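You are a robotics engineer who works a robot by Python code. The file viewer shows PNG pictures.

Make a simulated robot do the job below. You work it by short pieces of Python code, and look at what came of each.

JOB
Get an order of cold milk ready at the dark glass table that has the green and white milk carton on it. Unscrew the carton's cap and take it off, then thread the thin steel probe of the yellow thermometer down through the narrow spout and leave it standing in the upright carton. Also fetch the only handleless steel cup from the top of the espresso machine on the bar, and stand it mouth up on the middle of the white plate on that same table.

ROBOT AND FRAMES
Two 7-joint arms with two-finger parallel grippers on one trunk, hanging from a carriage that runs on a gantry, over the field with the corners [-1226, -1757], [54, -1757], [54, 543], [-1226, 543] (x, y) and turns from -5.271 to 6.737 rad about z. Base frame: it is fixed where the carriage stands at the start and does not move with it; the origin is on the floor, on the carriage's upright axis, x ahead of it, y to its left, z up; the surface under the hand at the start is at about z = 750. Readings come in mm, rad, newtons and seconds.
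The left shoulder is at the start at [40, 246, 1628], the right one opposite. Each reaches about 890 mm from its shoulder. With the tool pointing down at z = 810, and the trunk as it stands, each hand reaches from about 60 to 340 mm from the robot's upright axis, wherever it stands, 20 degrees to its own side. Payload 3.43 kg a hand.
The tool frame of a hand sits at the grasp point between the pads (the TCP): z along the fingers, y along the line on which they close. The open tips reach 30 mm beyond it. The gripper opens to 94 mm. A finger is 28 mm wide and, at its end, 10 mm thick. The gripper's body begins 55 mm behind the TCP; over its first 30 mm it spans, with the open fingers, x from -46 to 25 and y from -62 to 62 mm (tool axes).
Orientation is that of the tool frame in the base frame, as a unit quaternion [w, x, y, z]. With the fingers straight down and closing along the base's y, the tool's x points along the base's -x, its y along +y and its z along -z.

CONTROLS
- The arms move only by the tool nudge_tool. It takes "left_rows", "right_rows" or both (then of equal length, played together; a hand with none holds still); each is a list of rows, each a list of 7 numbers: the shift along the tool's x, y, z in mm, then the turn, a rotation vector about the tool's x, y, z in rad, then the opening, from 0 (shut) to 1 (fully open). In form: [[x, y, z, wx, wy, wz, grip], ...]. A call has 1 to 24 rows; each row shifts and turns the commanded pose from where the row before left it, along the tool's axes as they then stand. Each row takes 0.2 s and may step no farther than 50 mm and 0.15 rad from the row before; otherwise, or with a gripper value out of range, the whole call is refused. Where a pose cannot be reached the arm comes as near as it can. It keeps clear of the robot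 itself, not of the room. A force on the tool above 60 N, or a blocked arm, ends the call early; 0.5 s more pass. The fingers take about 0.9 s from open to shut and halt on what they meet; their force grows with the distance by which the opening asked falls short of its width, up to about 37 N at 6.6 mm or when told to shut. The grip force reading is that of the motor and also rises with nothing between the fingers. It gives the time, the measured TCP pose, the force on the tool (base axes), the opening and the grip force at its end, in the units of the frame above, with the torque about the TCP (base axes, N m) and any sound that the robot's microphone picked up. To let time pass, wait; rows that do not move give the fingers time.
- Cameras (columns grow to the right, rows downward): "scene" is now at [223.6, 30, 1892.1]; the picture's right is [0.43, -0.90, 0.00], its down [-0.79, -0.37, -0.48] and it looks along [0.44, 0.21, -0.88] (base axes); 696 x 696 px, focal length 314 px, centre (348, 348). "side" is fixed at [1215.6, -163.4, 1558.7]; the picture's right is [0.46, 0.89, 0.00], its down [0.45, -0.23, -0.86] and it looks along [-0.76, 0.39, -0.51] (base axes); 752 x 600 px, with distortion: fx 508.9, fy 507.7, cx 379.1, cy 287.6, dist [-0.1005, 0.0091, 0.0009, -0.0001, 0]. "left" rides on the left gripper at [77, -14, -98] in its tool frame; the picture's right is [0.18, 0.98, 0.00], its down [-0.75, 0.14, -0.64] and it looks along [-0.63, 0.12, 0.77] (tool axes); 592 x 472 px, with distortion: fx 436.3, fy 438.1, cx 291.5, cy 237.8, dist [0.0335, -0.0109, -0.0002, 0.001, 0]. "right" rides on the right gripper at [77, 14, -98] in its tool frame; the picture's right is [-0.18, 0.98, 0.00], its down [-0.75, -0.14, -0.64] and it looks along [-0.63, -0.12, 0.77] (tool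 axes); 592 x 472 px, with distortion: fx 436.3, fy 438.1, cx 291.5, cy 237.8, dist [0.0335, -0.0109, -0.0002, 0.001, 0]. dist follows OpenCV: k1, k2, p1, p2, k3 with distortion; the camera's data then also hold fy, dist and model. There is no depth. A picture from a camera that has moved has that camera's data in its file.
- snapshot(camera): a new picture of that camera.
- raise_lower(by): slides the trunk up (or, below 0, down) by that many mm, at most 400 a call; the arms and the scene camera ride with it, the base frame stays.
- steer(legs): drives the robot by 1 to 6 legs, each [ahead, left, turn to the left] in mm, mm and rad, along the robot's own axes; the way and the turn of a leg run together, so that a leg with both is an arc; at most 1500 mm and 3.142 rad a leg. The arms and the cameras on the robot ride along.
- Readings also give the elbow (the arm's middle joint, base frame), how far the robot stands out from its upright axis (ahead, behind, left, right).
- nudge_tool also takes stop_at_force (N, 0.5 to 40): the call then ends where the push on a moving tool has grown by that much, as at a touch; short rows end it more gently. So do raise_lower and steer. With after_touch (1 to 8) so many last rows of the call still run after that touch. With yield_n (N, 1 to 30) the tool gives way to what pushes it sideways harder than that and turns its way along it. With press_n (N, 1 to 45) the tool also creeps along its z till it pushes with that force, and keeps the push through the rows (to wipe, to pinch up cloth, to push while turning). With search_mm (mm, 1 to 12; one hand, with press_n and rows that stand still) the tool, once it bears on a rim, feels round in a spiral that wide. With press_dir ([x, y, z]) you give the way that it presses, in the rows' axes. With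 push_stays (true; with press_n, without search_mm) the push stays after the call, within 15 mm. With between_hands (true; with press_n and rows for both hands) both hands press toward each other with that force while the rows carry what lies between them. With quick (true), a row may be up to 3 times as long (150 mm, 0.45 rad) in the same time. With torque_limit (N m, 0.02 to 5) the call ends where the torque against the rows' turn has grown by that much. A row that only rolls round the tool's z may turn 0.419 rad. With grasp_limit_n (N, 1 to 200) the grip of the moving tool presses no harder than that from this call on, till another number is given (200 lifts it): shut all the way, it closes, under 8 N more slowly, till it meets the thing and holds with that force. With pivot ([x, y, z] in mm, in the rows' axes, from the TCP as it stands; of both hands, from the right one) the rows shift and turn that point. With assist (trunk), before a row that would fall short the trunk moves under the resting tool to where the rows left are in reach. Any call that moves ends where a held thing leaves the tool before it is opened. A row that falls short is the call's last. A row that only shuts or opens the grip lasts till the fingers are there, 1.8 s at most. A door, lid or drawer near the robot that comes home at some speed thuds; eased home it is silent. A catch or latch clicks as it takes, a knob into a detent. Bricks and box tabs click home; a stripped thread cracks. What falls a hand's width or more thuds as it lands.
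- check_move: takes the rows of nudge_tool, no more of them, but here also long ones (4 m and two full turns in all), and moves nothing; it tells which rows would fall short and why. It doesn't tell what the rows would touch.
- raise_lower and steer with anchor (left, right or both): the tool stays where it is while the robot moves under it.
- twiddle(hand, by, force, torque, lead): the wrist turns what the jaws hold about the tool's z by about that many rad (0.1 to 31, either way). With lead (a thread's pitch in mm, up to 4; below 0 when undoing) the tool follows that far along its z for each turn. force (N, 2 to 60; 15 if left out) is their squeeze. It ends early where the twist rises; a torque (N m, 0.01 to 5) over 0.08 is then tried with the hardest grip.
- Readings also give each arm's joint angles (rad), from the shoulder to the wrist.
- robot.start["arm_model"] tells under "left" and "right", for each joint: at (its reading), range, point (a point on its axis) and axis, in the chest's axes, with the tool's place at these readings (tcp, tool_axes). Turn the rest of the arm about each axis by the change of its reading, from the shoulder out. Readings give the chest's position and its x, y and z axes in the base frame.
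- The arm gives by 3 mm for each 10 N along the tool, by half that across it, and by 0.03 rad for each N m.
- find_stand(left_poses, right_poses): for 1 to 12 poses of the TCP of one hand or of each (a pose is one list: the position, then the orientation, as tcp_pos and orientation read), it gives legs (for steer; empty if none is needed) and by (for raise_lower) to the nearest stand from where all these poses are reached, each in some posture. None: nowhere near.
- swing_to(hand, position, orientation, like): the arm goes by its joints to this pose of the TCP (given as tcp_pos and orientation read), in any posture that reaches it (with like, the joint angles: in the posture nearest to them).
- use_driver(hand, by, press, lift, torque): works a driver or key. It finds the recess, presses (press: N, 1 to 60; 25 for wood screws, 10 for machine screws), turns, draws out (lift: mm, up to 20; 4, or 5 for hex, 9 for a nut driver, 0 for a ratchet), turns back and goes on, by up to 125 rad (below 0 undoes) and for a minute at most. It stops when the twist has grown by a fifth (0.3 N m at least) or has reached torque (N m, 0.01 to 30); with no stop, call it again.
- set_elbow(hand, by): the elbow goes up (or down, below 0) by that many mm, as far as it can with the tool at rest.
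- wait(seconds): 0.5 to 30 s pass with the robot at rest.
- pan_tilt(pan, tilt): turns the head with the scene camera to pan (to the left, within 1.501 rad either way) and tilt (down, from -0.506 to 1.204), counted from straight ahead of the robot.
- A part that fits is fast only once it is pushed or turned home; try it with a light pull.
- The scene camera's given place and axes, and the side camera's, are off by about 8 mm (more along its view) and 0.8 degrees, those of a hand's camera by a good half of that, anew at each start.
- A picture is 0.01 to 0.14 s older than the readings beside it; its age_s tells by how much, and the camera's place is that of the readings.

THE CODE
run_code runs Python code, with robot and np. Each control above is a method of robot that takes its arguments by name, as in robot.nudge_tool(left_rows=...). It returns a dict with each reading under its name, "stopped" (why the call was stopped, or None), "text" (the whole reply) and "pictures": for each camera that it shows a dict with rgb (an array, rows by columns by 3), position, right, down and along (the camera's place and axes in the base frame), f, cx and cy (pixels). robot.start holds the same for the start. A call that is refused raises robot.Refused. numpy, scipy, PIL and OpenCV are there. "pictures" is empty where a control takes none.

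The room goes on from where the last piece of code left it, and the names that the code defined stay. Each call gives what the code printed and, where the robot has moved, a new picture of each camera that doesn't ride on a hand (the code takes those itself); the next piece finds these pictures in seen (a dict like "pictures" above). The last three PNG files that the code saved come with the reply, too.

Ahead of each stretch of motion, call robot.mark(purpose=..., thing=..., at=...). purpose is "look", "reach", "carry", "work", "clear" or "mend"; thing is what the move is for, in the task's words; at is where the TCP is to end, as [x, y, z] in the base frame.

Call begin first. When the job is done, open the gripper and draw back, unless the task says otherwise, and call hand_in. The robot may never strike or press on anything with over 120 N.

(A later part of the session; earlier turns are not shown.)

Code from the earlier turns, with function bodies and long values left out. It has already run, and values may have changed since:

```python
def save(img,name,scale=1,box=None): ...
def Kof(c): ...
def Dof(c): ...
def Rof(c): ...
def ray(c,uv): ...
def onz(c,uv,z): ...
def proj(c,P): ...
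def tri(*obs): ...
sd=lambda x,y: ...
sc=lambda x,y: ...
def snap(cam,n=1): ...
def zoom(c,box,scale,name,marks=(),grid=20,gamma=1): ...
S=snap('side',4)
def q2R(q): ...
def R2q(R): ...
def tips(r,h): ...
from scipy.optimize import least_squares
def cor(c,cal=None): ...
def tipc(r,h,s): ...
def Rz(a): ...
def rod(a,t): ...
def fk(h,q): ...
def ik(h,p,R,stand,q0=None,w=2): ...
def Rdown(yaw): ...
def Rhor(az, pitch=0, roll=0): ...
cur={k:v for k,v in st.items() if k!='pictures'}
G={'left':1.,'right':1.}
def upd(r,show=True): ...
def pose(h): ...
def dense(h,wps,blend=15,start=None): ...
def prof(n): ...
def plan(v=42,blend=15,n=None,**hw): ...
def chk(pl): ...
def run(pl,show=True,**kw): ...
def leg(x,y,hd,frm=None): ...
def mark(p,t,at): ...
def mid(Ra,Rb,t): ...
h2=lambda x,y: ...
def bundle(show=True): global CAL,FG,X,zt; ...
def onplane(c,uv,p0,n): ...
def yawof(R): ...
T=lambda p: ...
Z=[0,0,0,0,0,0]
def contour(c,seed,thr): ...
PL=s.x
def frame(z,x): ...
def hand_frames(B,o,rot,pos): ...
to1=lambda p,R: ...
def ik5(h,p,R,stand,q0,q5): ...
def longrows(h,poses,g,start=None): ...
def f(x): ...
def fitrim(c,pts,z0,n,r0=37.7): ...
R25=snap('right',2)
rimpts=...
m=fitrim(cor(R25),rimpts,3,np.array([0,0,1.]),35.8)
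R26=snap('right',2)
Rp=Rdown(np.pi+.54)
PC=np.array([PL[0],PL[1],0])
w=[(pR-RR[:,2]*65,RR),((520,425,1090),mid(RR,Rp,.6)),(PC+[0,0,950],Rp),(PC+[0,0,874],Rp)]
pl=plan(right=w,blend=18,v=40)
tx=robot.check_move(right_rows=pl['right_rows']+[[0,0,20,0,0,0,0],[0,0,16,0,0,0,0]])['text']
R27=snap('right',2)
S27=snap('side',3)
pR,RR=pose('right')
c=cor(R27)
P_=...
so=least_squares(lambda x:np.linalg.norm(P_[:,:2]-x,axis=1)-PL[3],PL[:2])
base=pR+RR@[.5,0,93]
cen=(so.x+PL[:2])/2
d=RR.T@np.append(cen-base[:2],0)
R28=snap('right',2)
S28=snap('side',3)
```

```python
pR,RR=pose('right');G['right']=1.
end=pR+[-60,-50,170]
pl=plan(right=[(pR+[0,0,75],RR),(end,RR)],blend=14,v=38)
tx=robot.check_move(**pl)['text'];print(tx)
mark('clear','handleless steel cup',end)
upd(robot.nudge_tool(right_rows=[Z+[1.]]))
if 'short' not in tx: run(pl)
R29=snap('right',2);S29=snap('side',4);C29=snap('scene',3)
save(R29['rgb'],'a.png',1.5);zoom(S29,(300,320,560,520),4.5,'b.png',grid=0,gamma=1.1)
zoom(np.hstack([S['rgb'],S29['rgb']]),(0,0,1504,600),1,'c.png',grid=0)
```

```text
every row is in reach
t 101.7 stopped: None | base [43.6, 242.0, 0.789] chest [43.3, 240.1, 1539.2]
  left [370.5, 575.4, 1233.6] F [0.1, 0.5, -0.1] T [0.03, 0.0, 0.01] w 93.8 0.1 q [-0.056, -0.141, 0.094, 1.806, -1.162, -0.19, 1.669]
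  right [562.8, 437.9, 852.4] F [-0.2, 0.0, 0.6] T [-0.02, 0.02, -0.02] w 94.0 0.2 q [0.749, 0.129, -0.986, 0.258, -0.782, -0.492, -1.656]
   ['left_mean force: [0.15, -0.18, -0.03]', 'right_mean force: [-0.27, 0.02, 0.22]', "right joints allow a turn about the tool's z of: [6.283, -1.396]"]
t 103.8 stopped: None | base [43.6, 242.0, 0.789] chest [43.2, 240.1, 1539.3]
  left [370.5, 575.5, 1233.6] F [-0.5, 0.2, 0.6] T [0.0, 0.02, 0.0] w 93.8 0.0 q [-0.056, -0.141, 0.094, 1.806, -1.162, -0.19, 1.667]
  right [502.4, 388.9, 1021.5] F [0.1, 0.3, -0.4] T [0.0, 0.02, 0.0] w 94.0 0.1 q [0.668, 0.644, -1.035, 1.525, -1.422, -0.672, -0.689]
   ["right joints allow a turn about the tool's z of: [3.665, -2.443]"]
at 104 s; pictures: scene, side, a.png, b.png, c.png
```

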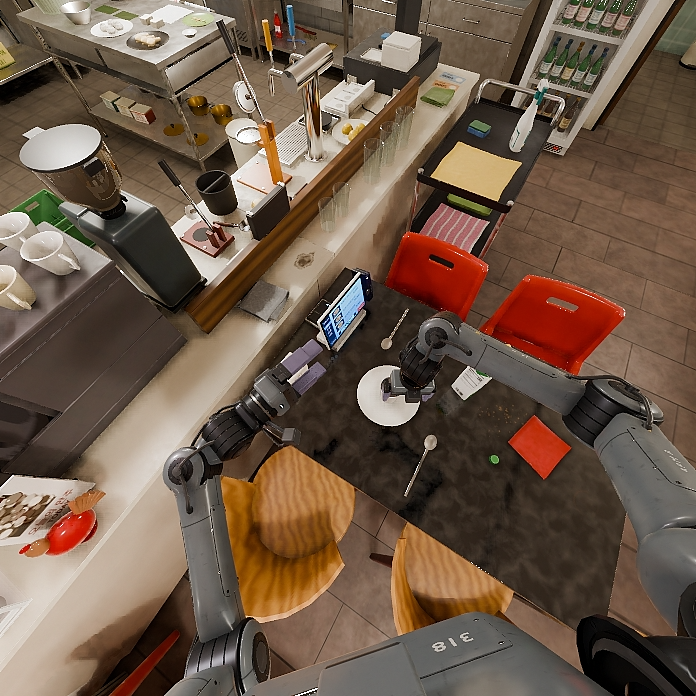

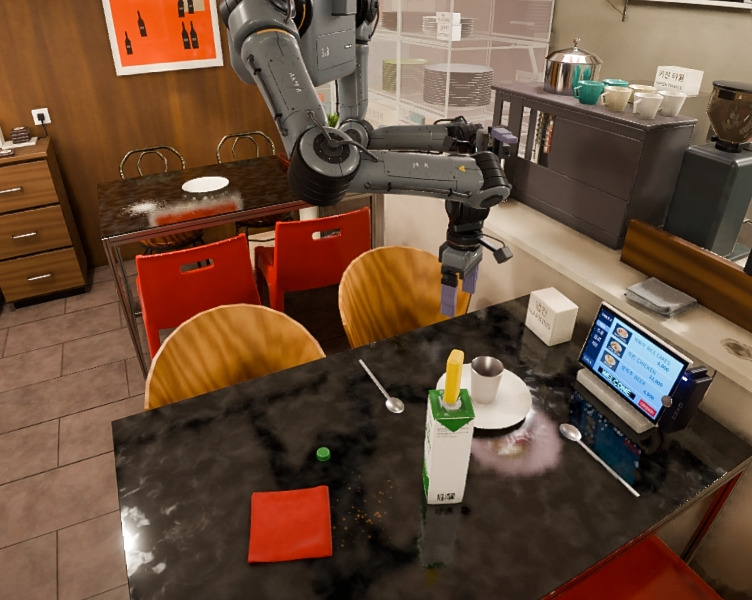

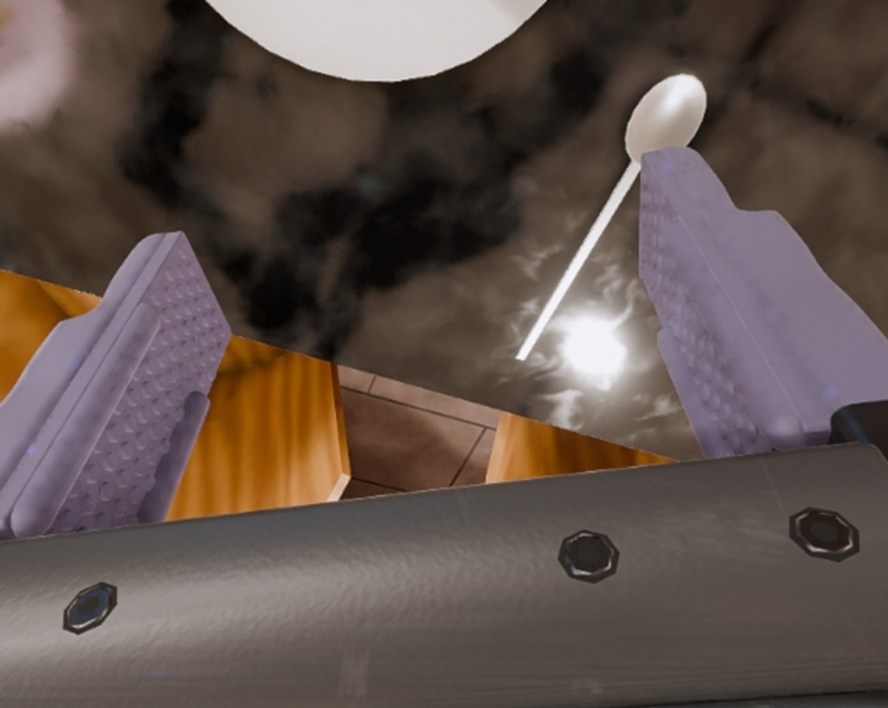

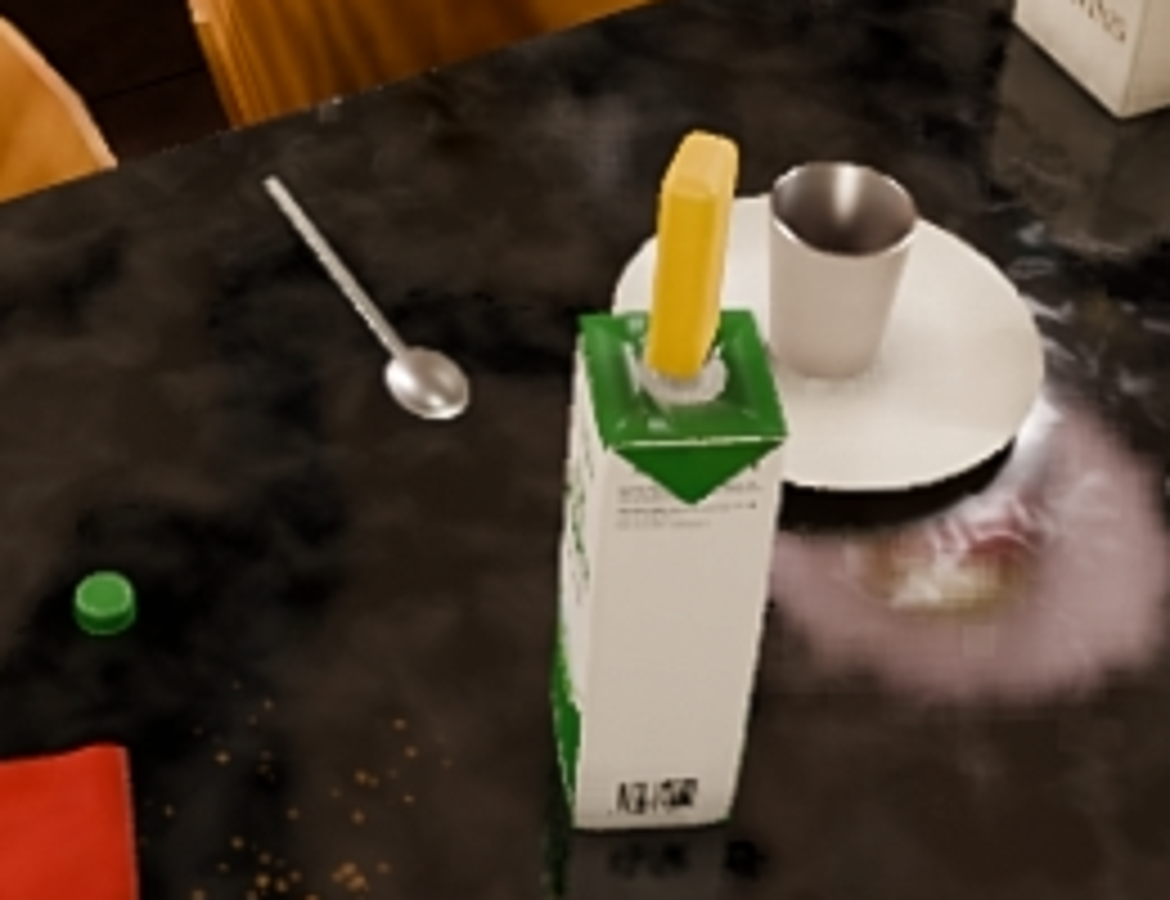

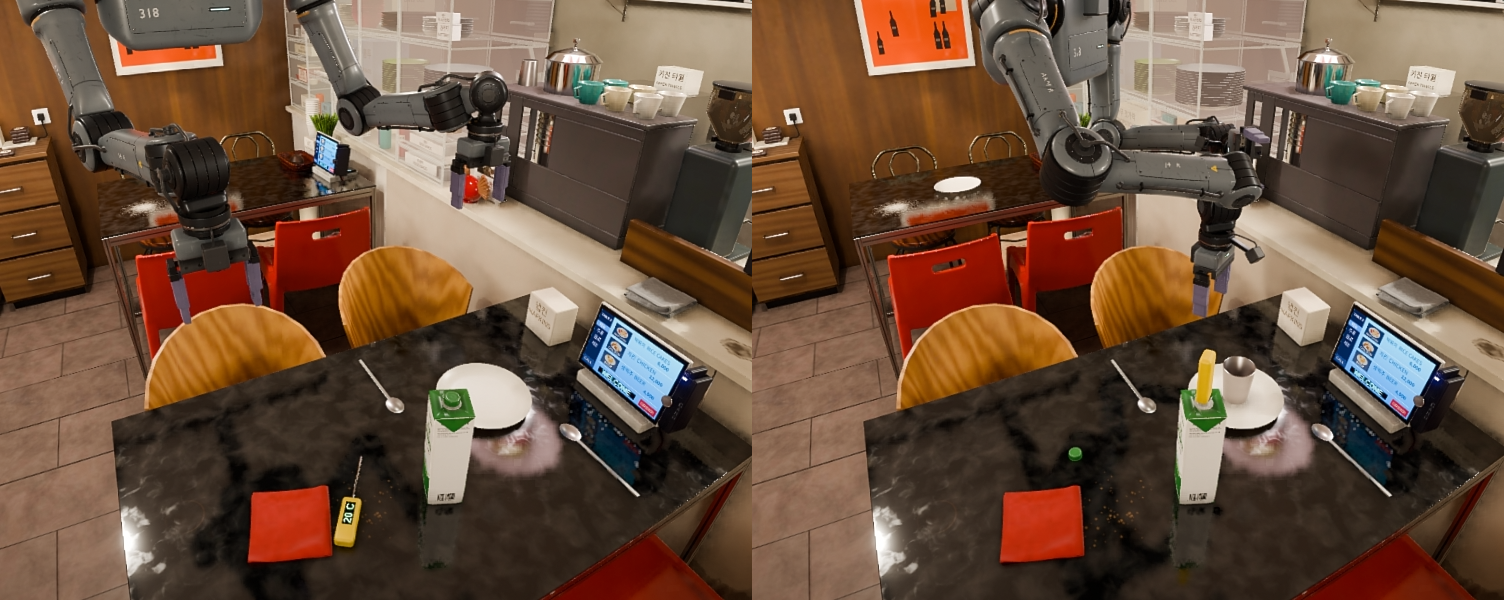

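Request:
hand_in()

```text
Handed in.
```

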